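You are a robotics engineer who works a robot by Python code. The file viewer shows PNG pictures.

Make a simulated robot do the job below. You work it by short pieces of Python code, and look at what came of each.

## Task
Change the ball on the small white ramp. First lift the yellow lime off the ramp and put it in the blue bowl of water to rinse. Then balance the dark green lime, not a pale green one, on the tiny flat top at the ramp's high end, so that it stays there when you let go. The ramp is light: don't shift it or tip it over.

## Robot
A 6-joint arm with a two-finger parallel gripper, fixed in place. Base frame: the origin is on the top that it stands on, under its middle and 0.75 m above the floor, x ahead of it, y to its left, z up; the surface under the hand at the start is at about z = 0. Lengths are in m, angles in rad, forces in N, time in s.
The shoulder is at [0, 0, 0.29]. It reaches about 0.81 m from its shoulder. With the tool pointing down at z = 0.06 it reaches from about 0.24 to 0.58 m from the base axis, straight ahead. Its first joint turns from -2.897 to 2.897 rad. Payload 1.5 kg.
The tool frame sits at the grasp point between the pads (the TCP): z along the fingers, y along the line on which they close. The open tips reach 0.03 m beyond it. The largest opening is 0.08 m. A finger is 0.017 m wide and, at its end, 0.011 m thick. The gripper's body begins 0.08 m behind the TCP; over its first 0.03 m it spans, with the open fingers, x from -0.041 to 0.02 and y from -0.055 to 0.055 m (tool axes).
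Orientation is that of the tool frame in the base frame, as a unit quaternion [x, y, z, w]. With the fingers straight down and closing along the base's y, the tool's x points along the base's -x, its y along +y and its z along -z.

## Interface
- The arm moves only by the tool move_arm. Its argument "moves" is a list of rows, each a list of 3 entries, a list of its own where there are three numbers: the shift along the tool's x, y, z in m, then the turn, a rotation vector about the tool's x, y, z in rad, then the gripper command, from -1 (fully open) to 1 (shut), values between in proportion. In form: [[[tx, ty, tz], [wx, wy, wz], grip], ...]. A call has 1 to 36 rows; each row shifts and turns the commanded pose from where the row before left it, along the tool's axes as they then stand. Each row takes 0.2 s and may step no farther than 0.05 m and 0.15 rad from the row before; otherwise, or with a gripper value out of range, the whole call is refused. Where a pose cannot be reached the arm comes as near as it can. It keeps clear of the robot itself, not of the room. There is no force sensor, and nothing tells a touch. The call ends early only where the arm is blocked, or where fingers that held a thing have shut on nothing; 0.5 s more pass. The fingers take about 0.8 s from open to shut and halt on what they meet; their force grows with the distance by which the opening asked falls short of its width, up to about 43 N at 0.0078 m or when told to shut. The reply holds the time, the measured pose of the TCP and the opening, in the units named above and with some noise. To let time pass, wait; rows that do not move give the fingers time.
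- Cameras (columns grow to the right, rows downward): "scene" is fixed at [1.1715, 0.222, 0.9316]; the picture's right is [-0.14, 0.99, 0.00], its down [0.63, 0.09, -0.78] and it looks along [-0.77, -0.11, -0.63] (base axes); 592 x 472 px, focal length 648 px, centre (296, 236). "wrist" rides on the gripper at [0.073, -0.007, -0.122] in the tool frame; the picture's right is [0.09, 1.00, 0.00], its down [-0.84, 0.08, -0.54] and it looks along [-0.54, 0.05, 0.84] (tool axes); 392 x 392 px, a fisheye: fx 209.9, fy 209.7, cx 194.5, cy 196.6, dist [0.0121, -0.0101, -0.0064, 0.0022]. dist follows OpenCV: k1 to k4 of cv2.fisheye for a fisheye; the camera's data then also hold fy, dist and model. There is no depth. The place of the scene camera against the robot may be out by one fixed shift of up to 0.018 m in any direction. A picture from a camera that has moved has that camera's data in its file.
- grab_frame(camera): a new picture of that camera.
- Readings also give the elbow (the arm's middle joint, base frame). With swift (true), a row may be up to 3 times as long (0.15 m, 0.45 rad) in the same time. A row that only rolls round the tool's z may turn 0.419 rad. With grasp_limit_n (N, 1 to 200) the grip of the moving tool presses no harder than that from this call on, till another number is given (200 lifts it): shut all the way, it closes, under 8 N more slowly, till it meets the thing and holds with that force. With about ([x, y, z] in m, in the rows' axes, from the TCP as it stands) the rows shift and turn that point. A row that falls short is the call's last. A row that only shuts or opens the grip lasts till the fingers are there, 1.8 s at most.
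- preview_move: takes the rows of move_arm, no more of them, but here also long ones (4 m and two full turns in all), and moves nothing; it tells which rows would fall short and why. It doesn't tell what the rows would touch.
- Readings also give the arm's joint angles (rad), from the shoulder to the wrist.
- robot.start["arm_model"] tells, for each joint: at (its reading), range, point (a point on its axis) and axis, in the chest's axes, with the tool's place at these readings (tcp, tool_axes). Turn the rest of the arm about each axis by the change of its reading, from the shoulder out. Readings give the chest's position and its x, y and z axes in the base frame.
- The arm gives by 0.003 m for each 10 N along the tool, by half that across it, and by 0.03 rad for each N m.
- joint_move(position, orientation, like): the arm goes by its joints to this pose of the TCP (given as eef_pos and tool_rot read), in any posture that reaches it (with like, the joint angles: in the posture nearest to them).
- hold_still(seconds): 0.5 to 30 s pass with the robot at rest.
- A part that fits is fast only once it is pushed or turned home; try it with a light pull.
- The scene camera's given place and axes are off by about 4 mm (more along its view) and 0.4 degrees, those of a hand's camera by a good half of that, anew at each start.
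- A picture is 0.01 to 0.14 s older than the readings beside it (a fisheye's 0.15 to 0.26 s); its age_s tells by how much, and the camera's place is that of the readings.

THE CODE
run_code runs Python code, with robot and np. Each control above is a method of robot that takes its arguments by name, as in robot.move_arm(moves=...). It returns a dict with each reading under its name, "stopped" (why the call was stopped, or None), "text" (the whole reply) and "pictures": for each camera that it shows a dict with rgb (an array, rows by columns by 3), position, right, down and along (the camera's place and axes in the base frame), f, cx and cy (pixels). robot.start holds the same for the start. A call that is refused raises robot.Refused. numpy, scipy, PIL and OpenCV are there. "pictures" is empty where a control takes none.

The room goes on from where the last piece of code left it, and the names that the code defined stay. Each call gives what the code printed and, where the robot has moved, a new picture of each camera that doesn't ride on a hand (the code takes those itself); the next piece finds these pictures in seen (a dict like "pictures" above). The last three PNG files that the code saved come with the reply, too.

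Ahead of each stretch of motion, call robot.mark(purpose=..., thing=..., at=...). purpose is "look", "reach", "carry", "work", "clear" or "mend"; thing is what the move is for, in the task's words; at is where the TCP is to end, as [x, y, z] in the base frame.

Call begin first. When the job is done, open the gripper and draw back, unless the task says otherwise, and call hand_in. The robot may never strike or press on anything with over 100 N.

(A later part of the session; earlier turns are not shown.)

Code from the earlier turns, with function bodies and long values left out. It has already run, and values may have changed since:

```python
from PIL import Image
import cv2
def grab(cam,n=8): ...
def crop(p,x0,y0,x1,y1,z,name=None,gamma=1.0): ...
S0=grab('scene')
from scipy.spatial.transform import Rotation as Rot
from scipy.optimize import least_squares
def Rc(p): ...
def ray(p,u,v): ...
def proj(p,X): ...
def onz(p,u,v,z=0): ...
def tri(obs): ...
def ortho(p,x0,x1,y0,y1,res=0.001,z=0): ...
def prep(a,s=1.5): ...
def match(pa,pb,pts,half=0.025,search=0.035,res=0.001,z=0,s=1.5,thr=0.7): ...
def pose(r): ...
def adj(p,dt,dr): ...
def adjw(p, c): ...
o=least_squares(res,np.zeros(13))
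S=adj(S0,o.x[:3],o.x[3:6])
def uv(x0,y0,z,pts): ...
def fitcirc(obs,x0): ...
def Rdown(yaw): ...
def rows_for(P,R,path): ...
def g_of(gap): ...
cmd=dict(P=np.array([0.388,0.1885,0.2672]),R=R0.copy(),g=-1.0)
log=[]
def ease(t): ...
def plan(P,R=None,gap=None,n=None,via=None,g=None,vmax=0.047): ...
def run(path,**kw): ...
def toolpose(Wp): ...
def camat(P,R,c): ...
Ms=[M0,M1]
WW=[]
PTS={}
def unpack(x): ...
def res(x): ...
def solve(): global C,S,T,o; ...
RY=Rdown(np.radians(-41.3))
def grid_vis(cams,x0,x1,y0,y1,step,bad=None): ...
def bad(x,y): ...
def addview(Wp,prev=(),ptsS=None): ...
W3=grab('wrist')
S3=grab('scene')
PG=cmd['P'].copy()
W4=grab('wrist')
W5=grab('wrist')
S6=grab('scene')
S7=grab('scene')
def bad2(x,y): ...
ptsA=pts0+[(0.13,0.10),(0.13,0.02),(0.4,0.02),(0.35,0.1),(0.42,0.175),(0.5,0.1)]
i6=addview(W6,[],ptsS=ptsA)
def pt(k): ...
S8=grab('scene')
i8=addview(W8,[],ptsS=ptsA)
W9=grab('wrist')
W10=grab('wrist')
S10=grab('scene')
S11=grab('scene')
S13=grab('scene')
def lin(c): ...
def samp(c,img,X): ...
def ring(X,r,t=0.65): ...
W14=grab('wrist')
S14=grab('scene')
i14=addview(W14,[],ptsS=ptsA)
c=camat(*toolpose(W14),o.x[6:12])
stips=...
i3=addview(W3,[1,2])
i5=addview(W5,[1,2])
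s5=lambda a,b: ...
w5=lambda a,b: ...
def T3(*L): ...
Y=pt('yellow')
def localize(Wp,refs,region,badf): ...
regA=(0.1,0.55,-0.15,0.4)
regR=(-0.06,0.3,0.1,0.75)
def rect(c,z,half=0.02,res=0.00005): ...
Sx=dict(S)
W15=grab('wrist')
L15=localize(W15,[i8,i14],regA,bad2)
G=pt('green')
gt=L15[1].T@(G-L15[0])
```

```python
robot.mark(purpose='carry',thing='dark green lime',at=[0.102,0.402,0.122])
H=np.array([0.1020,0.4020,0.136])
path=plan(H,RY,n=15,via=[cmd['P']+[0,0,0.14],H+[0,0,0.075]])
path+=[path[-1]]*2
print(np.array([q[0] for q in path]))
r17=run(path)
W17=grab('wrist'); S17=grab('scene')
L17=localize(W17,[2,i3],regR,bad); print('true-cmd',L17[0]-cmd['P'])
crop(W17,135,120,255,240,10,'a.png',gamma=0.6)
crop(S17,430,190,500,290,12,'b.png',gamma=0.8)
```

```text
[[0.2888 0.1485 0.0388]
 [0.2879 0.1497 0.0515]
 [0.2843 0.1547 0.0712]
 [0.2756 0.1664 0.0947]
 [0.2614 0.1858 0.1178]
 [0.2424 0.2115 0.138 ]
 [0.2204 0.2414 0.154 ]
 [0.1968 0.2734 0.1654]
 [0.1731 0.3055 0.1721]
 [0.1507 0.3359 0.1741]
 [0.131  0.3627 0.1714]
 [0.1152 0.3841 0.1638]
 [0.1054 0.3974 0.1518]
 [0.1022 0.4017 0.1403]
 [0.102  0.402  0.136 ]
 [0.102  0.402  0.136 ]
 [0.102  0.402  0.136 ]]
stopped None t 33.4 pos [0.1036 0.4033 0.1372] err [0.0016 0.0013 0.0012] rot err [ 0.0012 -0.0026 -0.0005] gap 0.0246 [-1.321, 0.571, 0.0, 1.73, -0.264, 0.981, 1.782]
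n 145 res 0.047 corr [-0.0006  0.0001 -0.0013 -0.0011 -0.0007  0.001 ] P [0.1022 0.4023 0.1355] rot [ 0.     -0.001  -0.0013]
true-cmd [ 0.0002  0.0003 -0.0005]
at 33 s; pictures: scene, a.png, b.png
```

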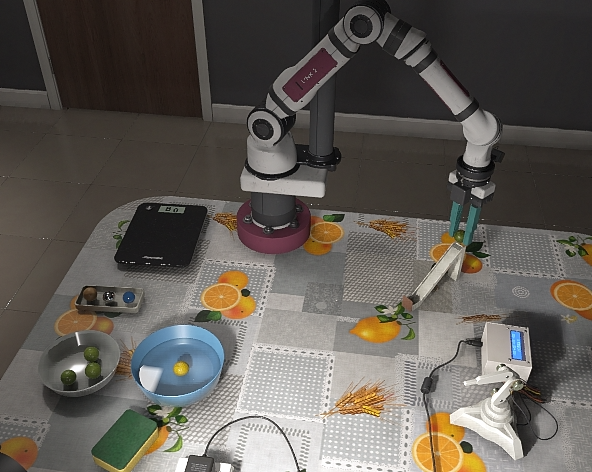

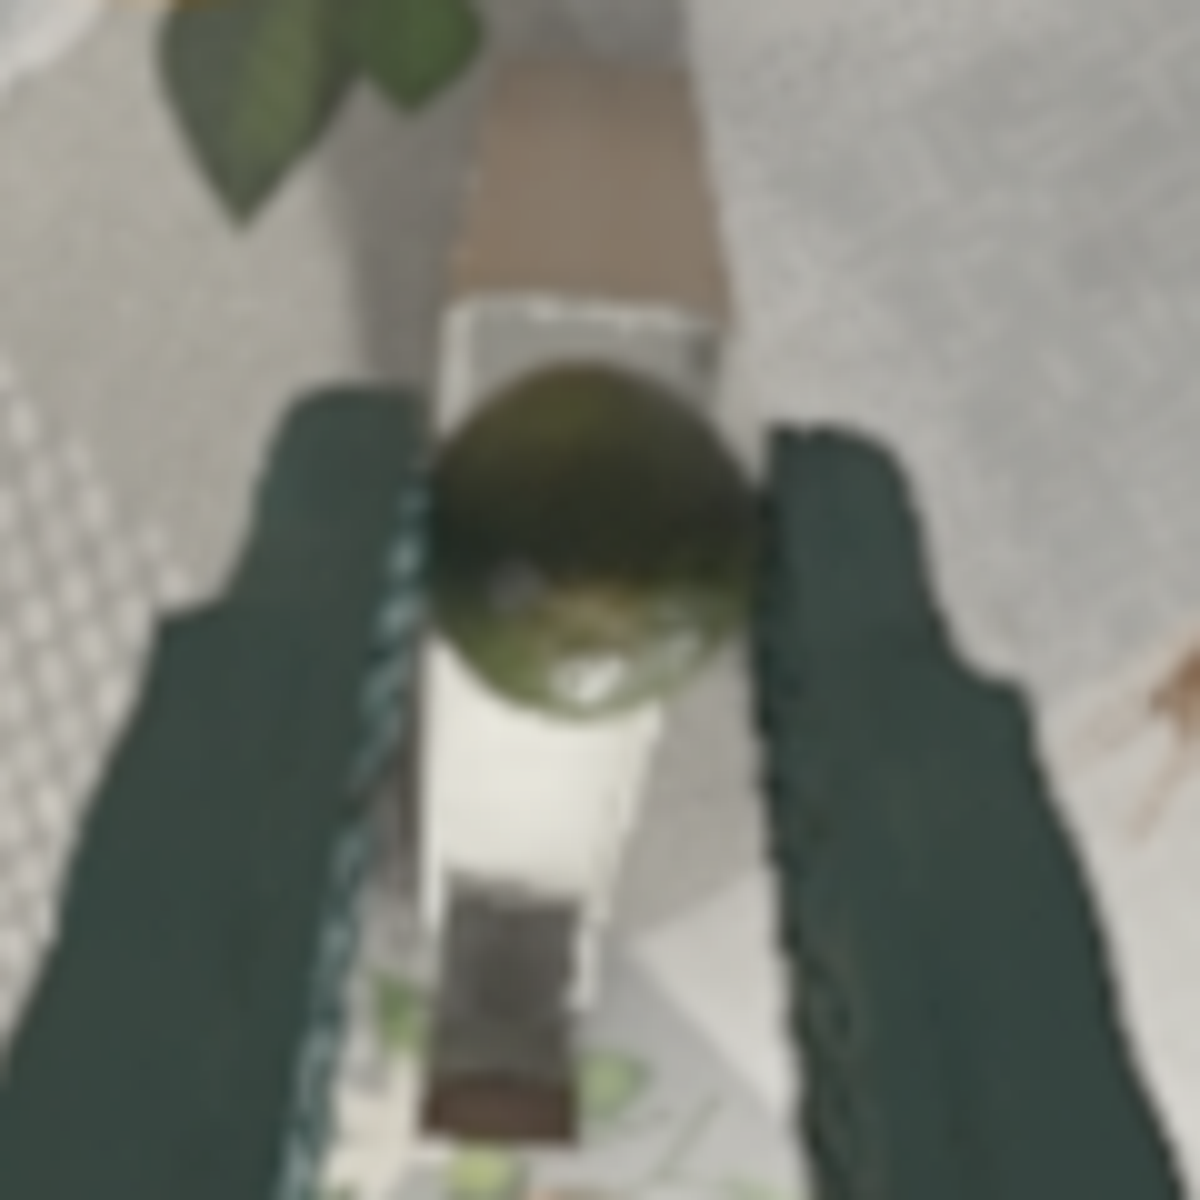

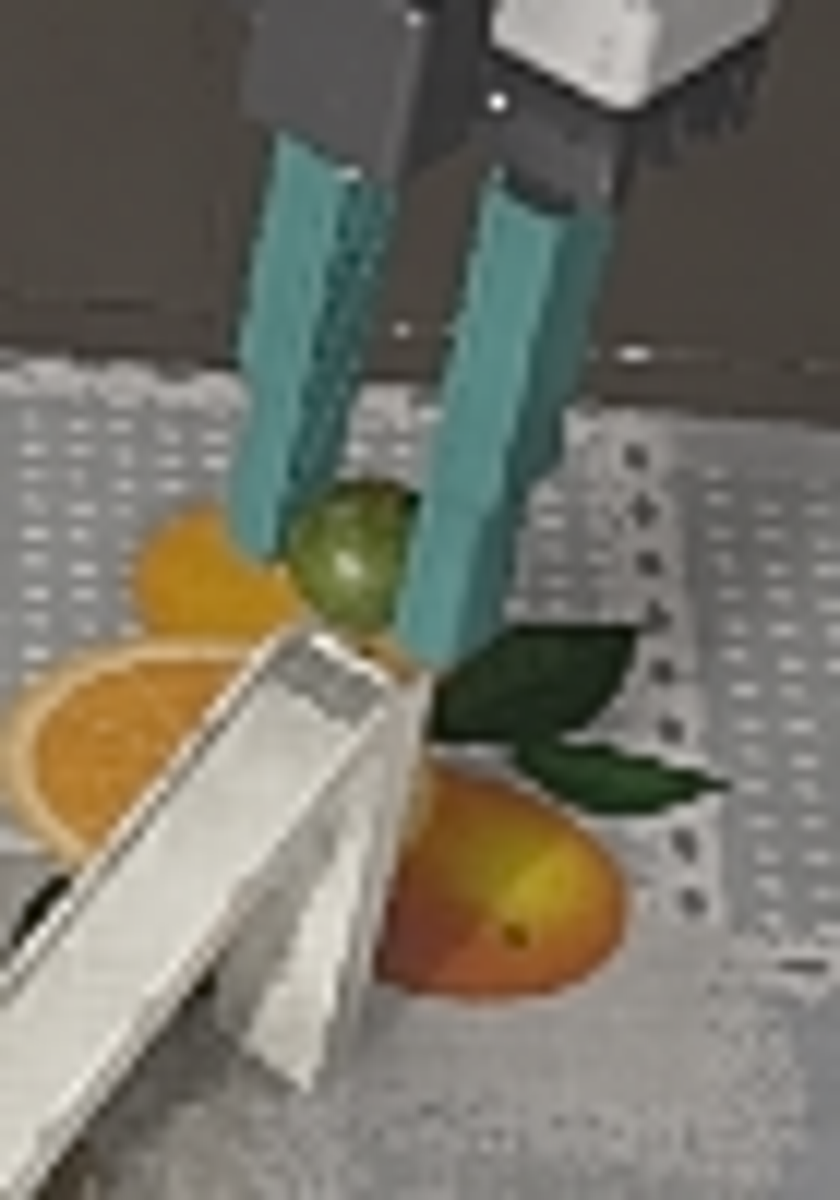

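```python
gt=np.array([0.0005,0.0001,0.0211])
now=L17[0]+L17[1]@gt; tgt=np.array([Y[0],Y[1],0.1005])+RY@[0,-0.0002,0]; print(now,tgt,tri([(S,*uv(430,190,12,[(366,557)])[0]),(L17[2],*uv(135,120,10,[(590,540)])[0])]))
path=plan(cmd['P']+tgt-now,RY,n=6); path+=[path[-1]]*2
r18=run(path)
W18=grab('wrist'); S18=grab('scene')
L18=localize(W18,[2,i3],regR,bad); print('true-cmd',L18[0]-cmd['P'],'lime',L18[0]+L18[1]@gt,RY.T@(L18[0]+L18[1]@gt-Y))
im=Image.new('RGB',(1600,800)); im.paste(crop(W17,155,135,235,215,10,gamma=0.6),(0,0)); im.paste(crop(W18,155,135,235,215,10,gamma=0.6),(800,0)); im.save('a.png')
im=Image.new('RGB',(1600,1200)); im.paste(crop(S3,440,222,480,282,20,gamma=0.8),(0,0)); im.paste(crop(S18,440,222,480,282,20,gamma=0.8),(800,0)); im.save('b.png')
```

```text
[0.1019 0.4027 0.1144] [0.1017 0.4025 0.1005] (array([0.102 , 0.4024, 0.1144]), [array([0.11, 0.04]), array([-0.28,  0.11])])
stopped None t 35.3 pos [0.1016 0.404  0.1239] err [-0.0001  0.0022  0.0018] rot err [ 0.0012 -0.0026 -0.0005] gap 0.0246 [-1.325, 0.599, 0.0, 1.74, -0.25, 0.937, 1.798]
n 137 res 0.049 corr [-0.0006  0.0008  0.0002 -0.0017 -0.0023  0.0007] P [0.1009 0.4031 0.1218] rot [-0.     -0.0024 -0.0011]
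true-cmd [-0.0009  0.0013 -0.0003] lime [0.1006 0.4035 0.1006] [ 0.0014 -0.0001  0.0005]
at 35 s; pictures: scene, a.png, b.png
```

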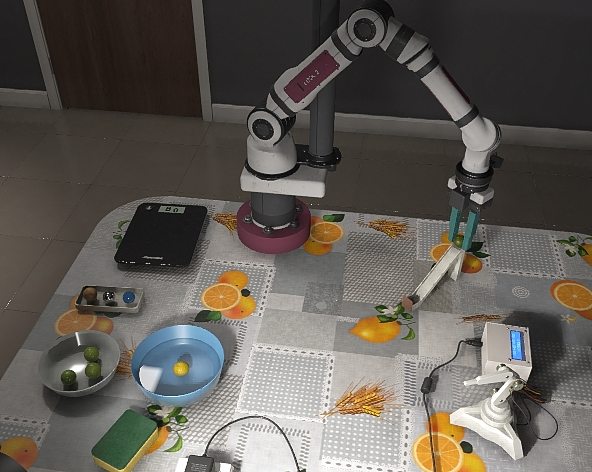

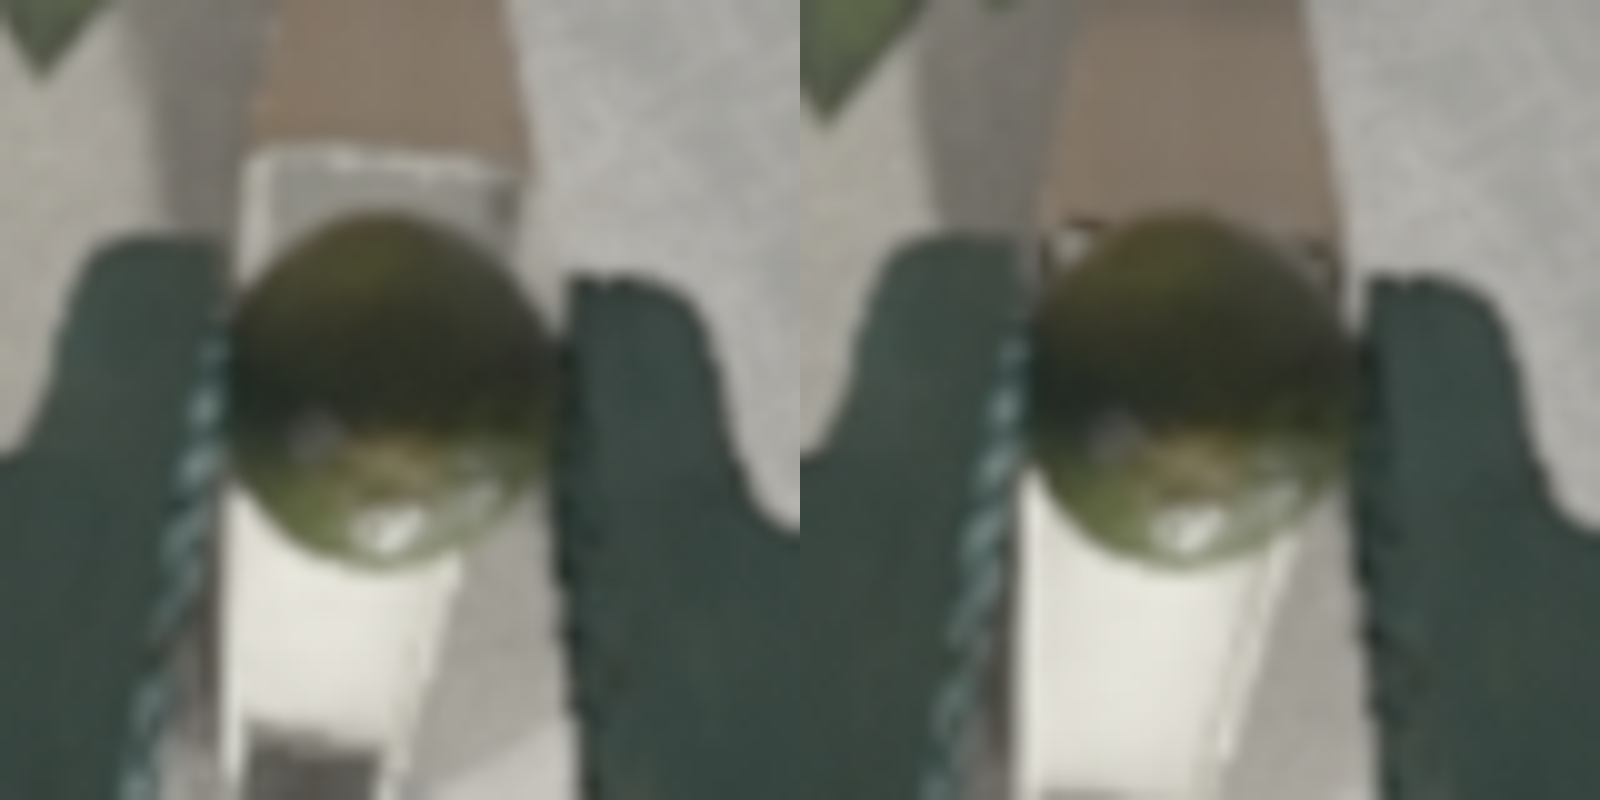

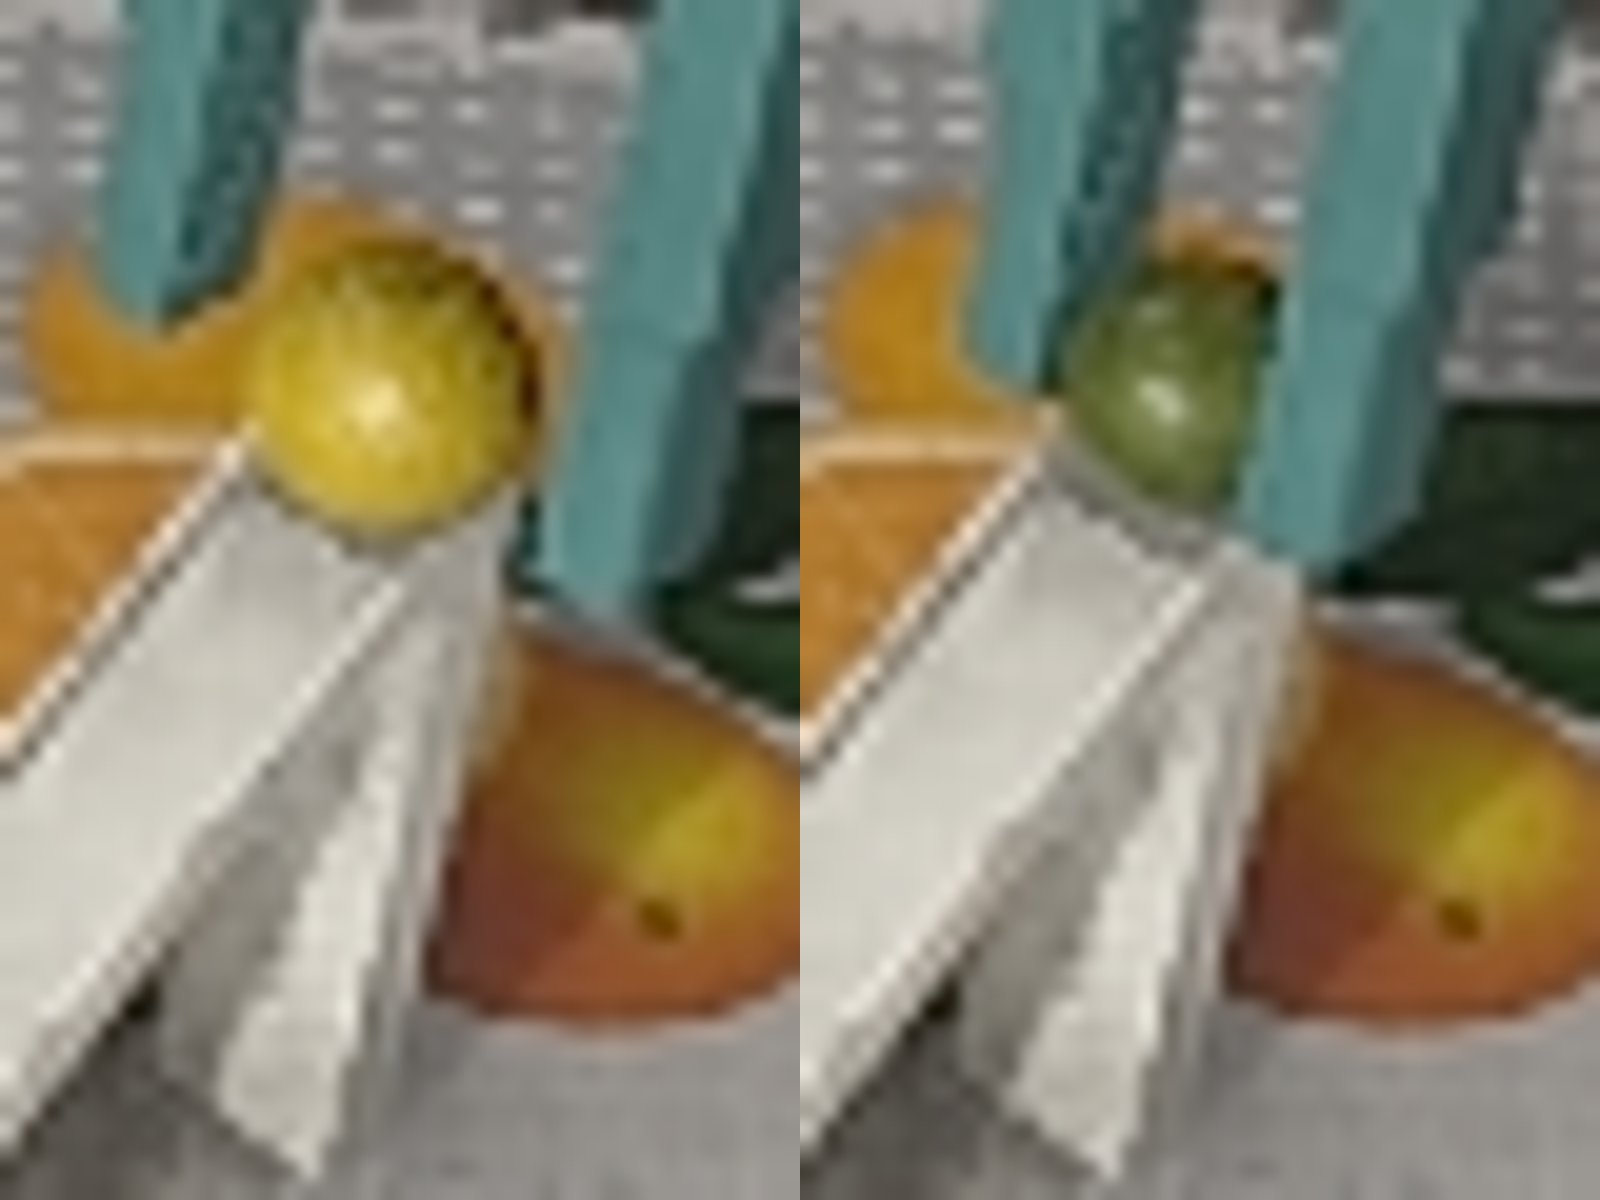

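```python
path=plan(cmd['P']+RY@[-0.0009,0,0.0007],RY,n=2); path+=[path[-1]]*2
r19=run(path)
W19=grab('wrist'); S19=grab('scene')
L19=localize(W19,[2,i3],regR,bad); print('true-cmd',L19[0]-cmd['P'],'lime',L19[0]+L19[1]@gt,RY.T@(L19[0]+L19[1]@gt-Y))
im=Image.new('RGB',(1600,800)); im.paste(crop(W18,155,135,235,215,10,gamma=0.6),(0,0)); im.paste(crop(W19,155,135,235,215,10,gamma=0.6),(800,0)); im.save('a.png')
im=Image.new('RGB',(1600,1200)); im.paste(crop(S18,440,222,480,282,20,gamma=0.8),(0,0)); im.paste(crop(S19,440,222,480,282,20,gamma=0.8),(800,0)); im.save('b.png')
```

```text
stopped None t 36.2 pos [0.1022 0.4029 0.1222] err [-0.0002  0.0017  0.0008] rot err [-0.0014 -0.0037 -0.0005] gap 0.0246 [-1.323, 0.597, 0.0, 1.744, -0.248, 0.932, 1.799]
n 135 res 0.056 corr [-0.0009 -0.0004 -0.0005  0.0017 -0.0018 -0.0005] P [0.1012 0.4014 0.1206] rot [ 0.001  -0.0013 -0.0015]
true-cmd [-0.0012  0.0002 -0.0007] lime [0.101  0.4018 0.0995] [ 0.0001 -0.0012  0.0016]
at 36 s; pictures: scene, a.png, b.png
```

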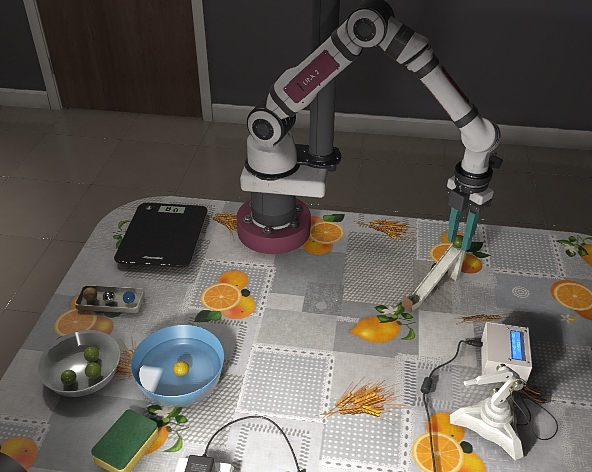

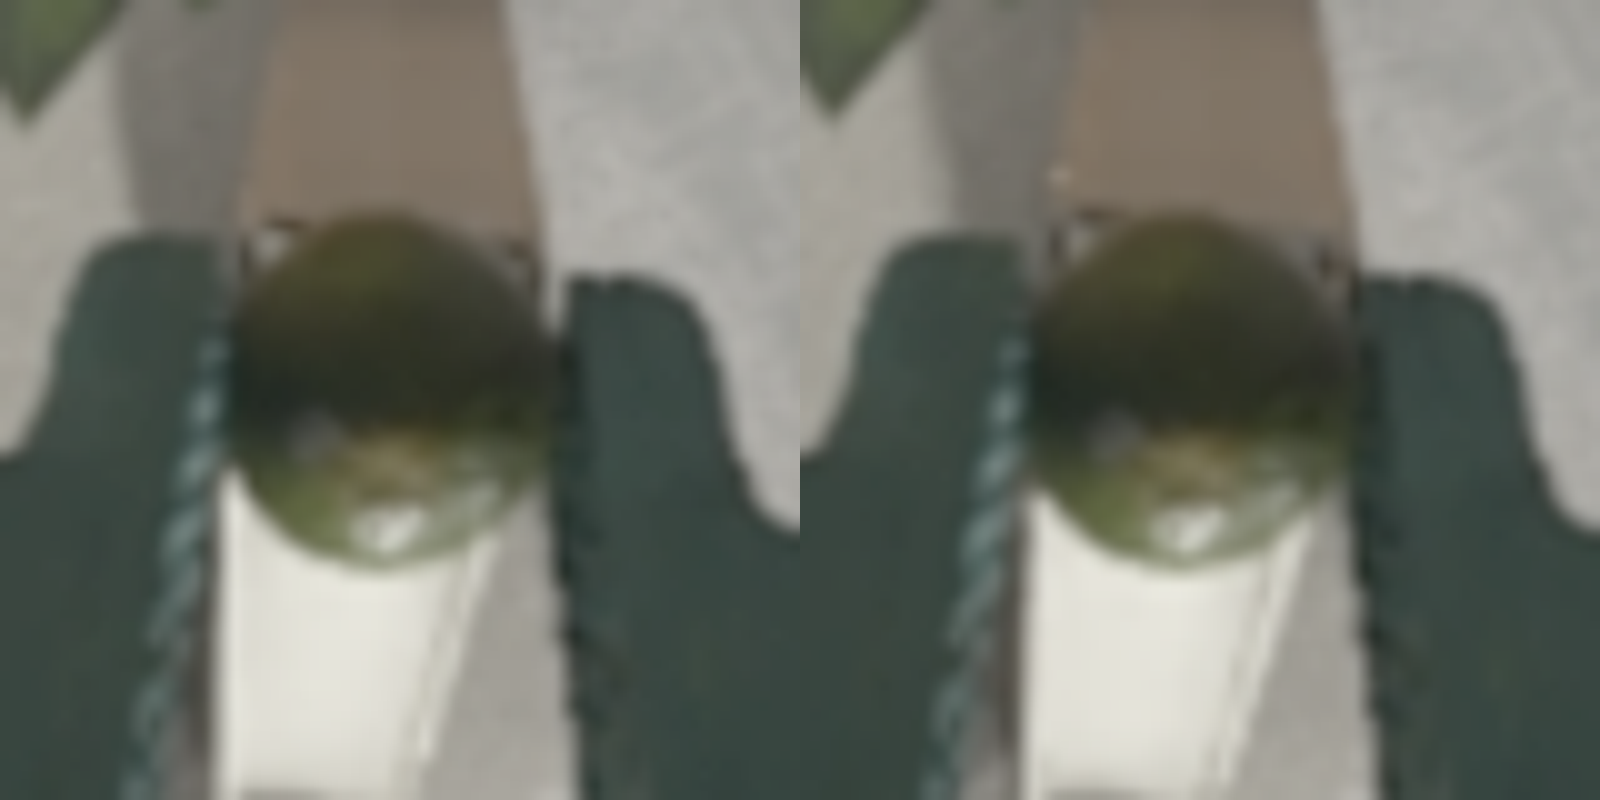

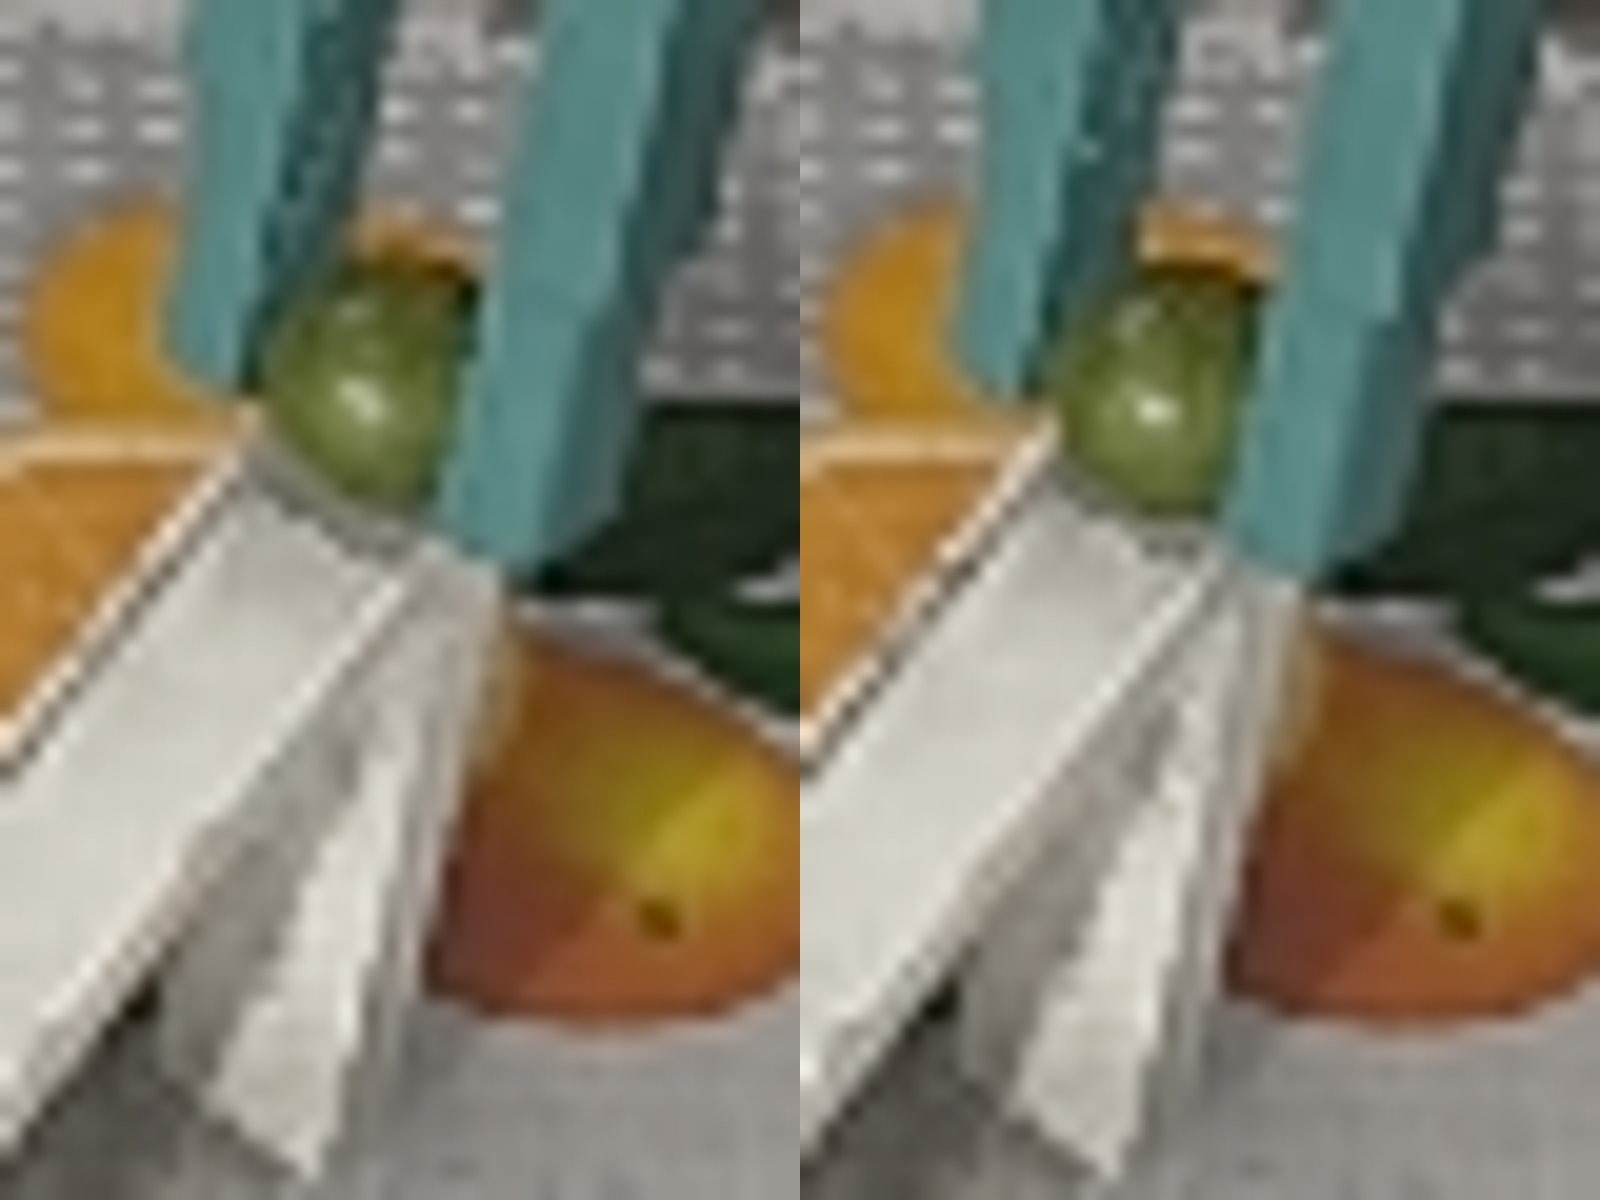

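```python
robot.mark(purpose='clear',thing='dark green lime',at=[0.115,0.39,0.23])
r20=run([(cmd['P'],RY,g_of(0.029)),(cmd['P'],RY,g_of(0.044)),(cmd['P'],RY,g_of(0.044))])
W20=grab('wrist'); S20=grab('scene')
L20=localize(W20,[2,i3],regR,bad)
im=Image.new('RGB',(1600,800)); im.paste(crop(W19,155,135,235,215,10,gamma=0.6),(0,0)); im.paste(crop(W20,155,135,235,215,10,gamma=0.6),(800,0)); im.save('a.png')
im=Image.new('RGB',(1600,1200)); im.paste(crop(S19,440,222,480,282,20,gamma=0.8),(0,0)); im.paste(crop(S20,440,222,480,282,20,gamma=0.8),(800,0)); im.save('b.png')
```

```text
stopped None t 37.6 pos [0.1022 0.4028 0.1221] err [-0.0002  0.0016  0.0007] rot err [-0.0014 -0.0037 -0.0005] gap 0.0446 [-1.323, 0.599, 0.0, 1.745, -0.248, 0.932, 1.799]
n 135 res 0.056 corr [-0.0009 -0.0004 -0.0004  0.002  -0.0021 -0.0004] P [0.1012 0.4014 0.1206] rot [ 0.0012 -0.0017 -0.0013]
at 38 s; pictures: scene, a.png, b.png
```

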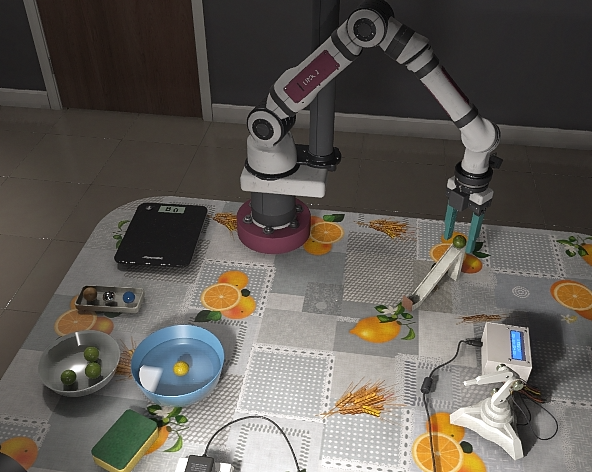

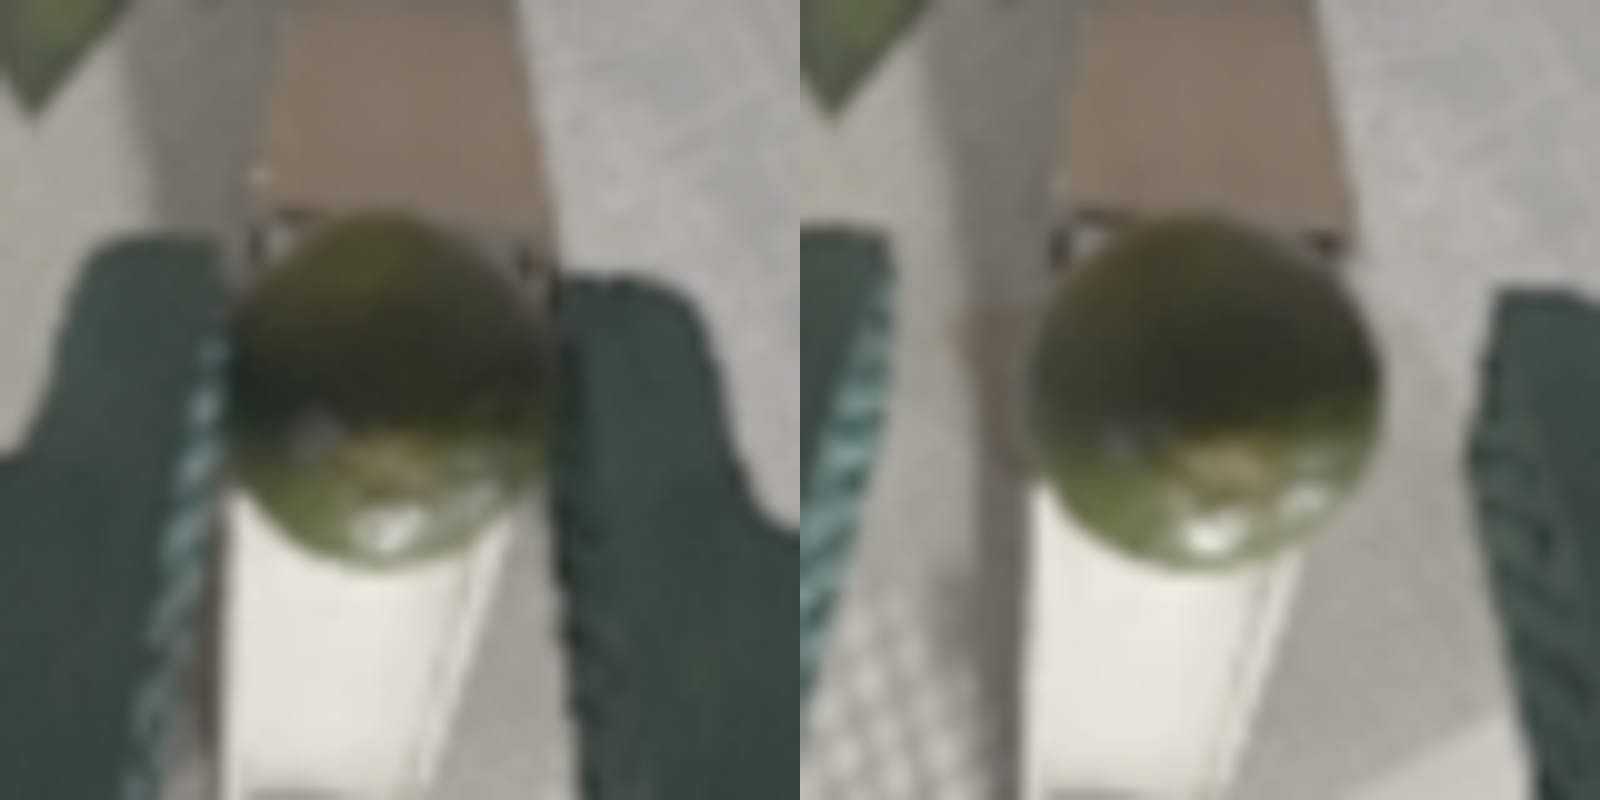

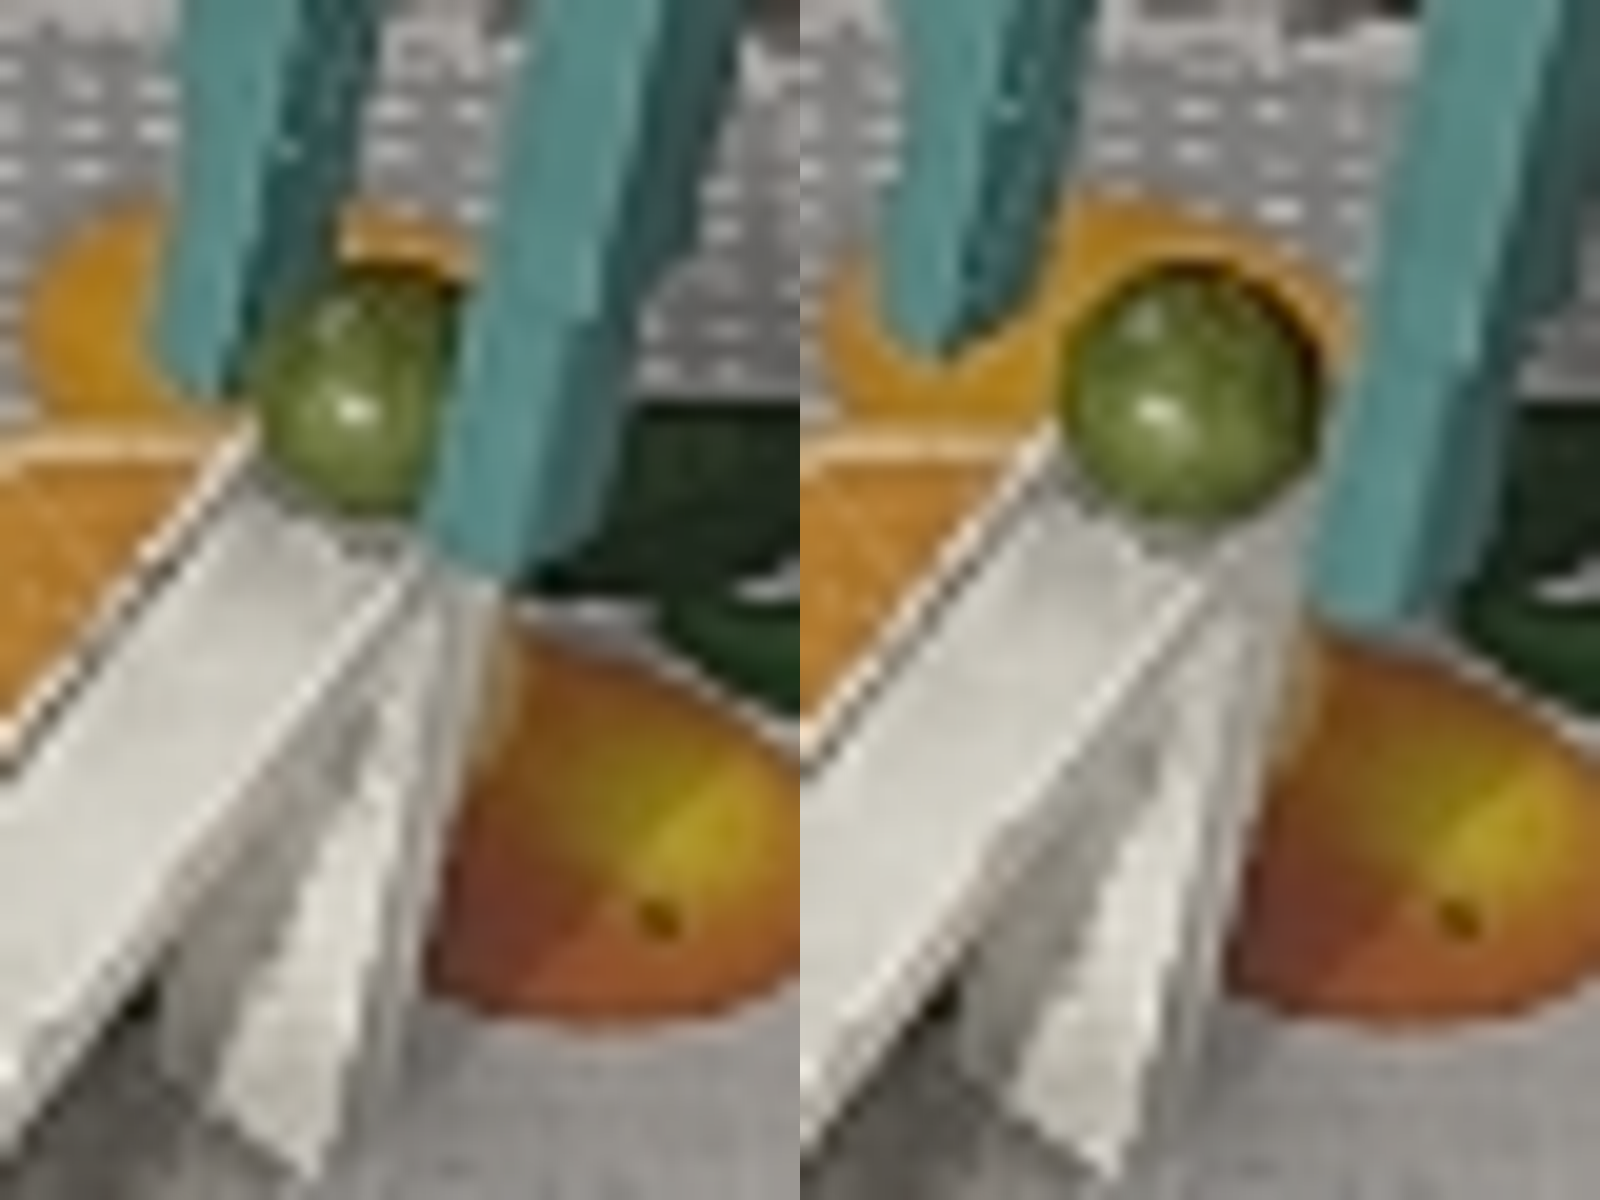

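```python
r21=run(plan([0.115,0.39,0.23],RY,gap=0.08,n=7,via=[cmd['P']+[0,0,0.08]]))
S21=grab('scene')
robot.hold_still(seconds=3)
W22=grab('wrist'); S22=grab('scene')
im=Image.new('RGB',(1800,1000))
for k,Sp in enumerate([S0,S21,S22]): im.paste(crop(Sp,395,200,470,325,8,gamma=0.9),(600*k,0))
im.save('a.png')
a=S0['rgb']; b=S22['rgb']*np.median(a[300:]/np.maximum(S22['rgb'][300:],1))
Image.fromarray(np.clip(abs(a-b)*4,0,255).astype(np.uint8)).resize((1184,944)).save('b.png')
crop(W22,135,90,255,210,8,'c.png',gamma=0.8)
print(abs(S21['rgb']-S22['rgb'])[233:250,451:468].max())
```

```text
stopped None t 39.5 pos [0.115  0.3923 0.2329] err [0.     0.0023 0.0029] rot err [ 0.0012 -0.0026 -0.0005] gap 0.0799 [-1.285, 0.398, 0.0, 1.635, -0.367, 1.306, 1.641]
1.5
at 42 s; pictures: scene, a.png, b.png, c.png
```

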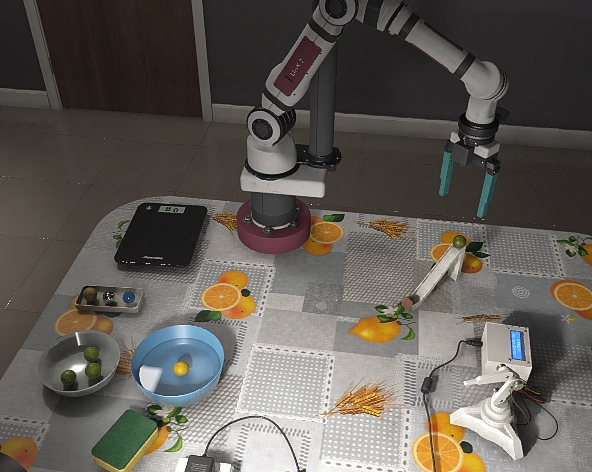

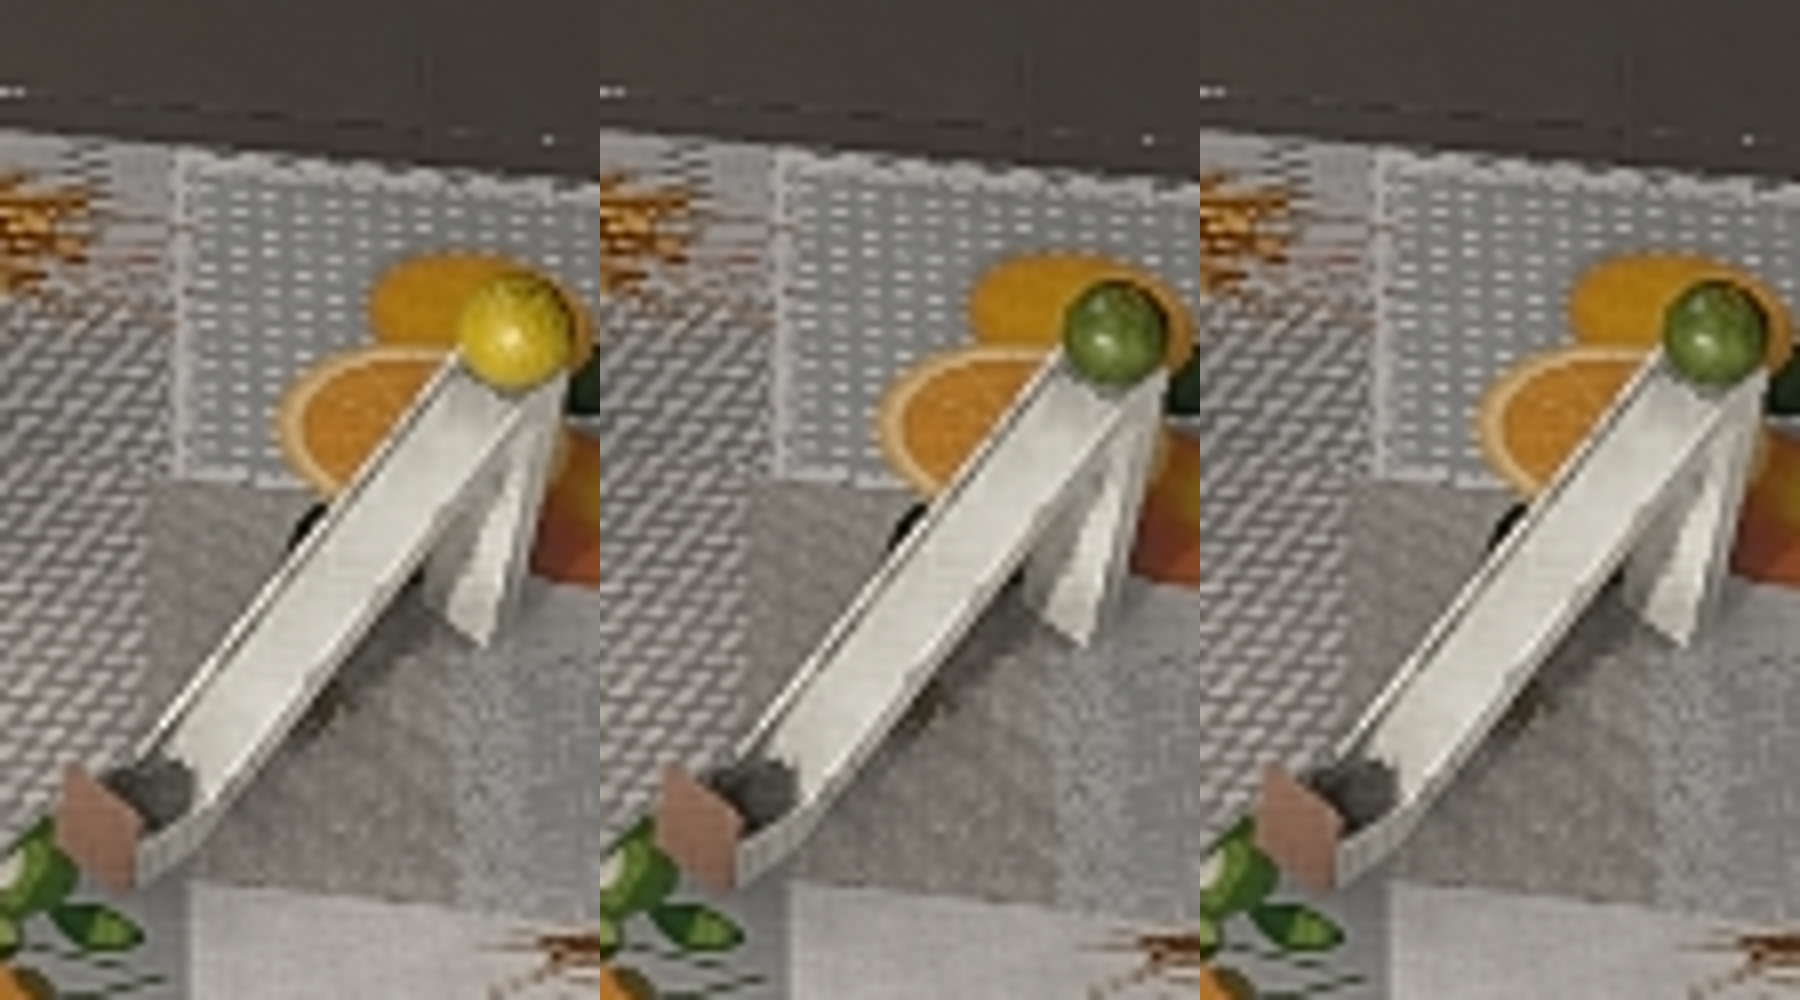

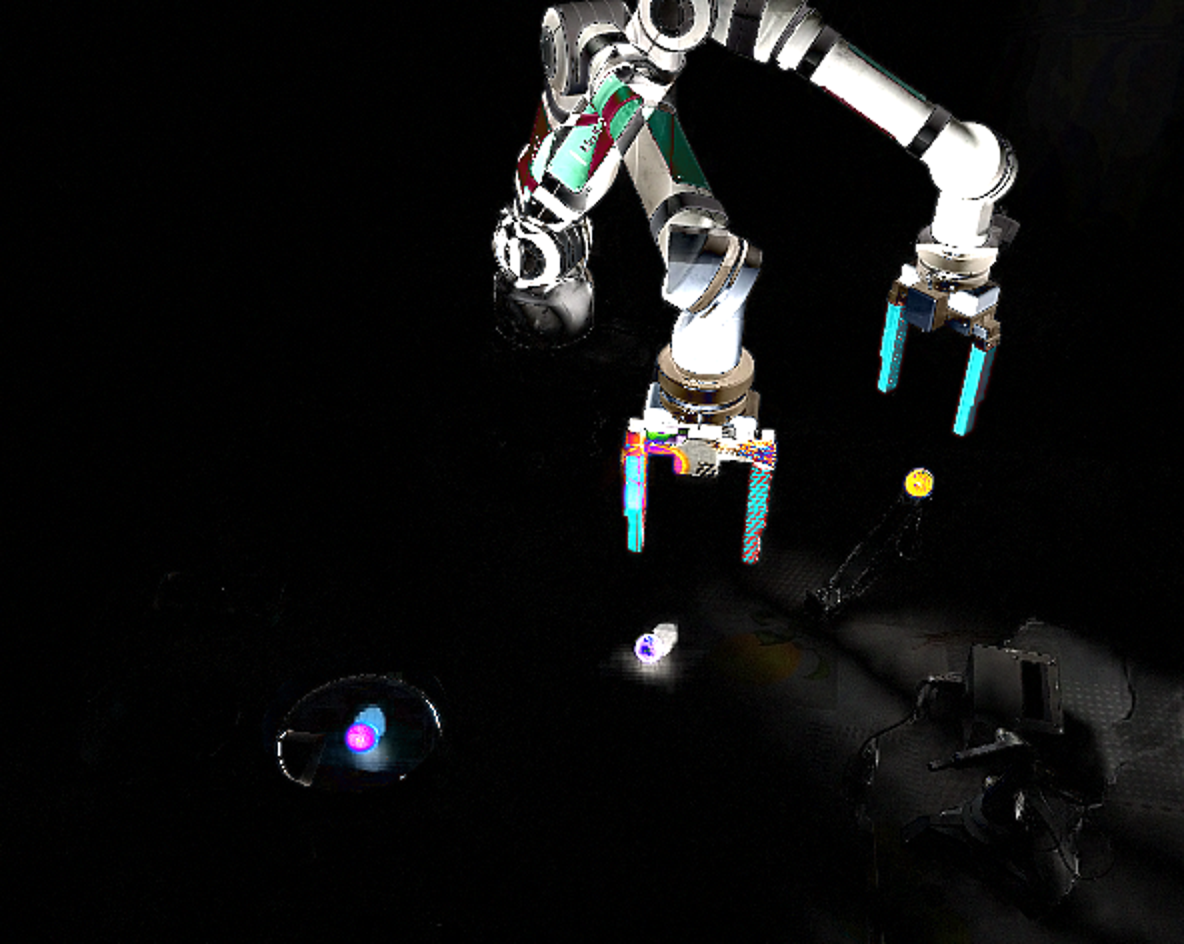

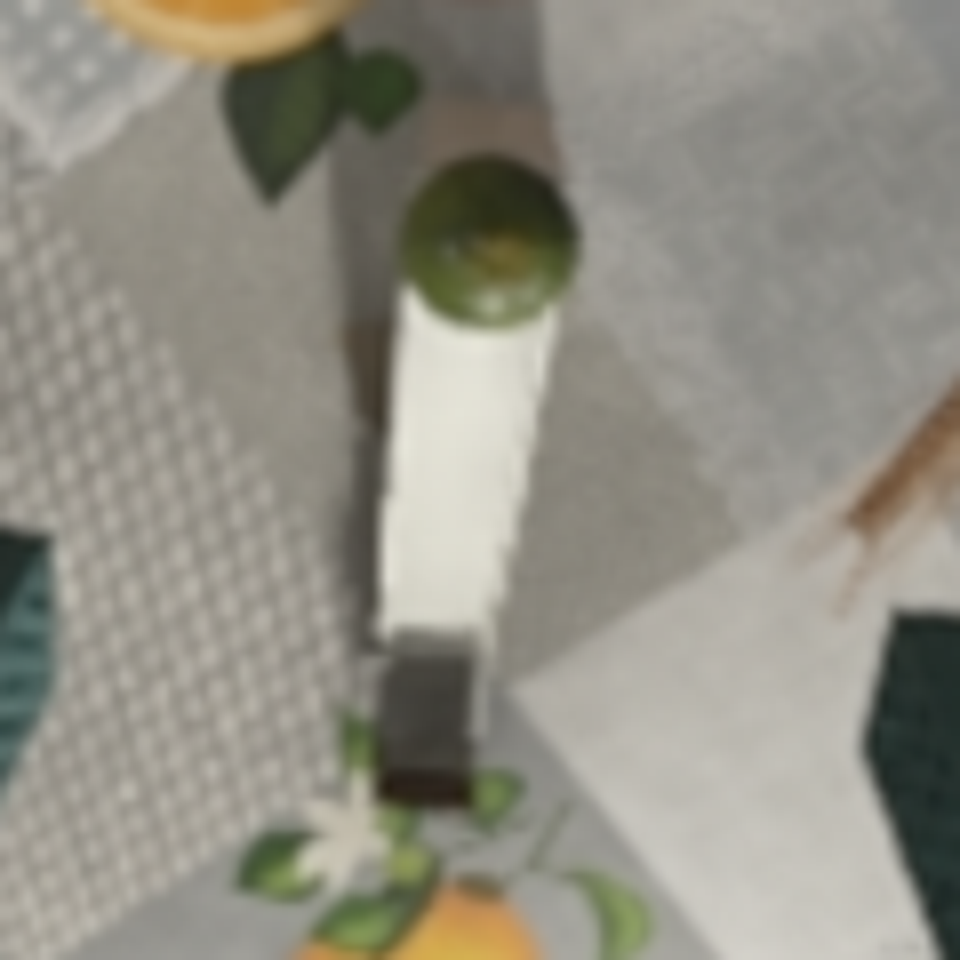

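Request:
hand_in()

```text
Handed in.
```

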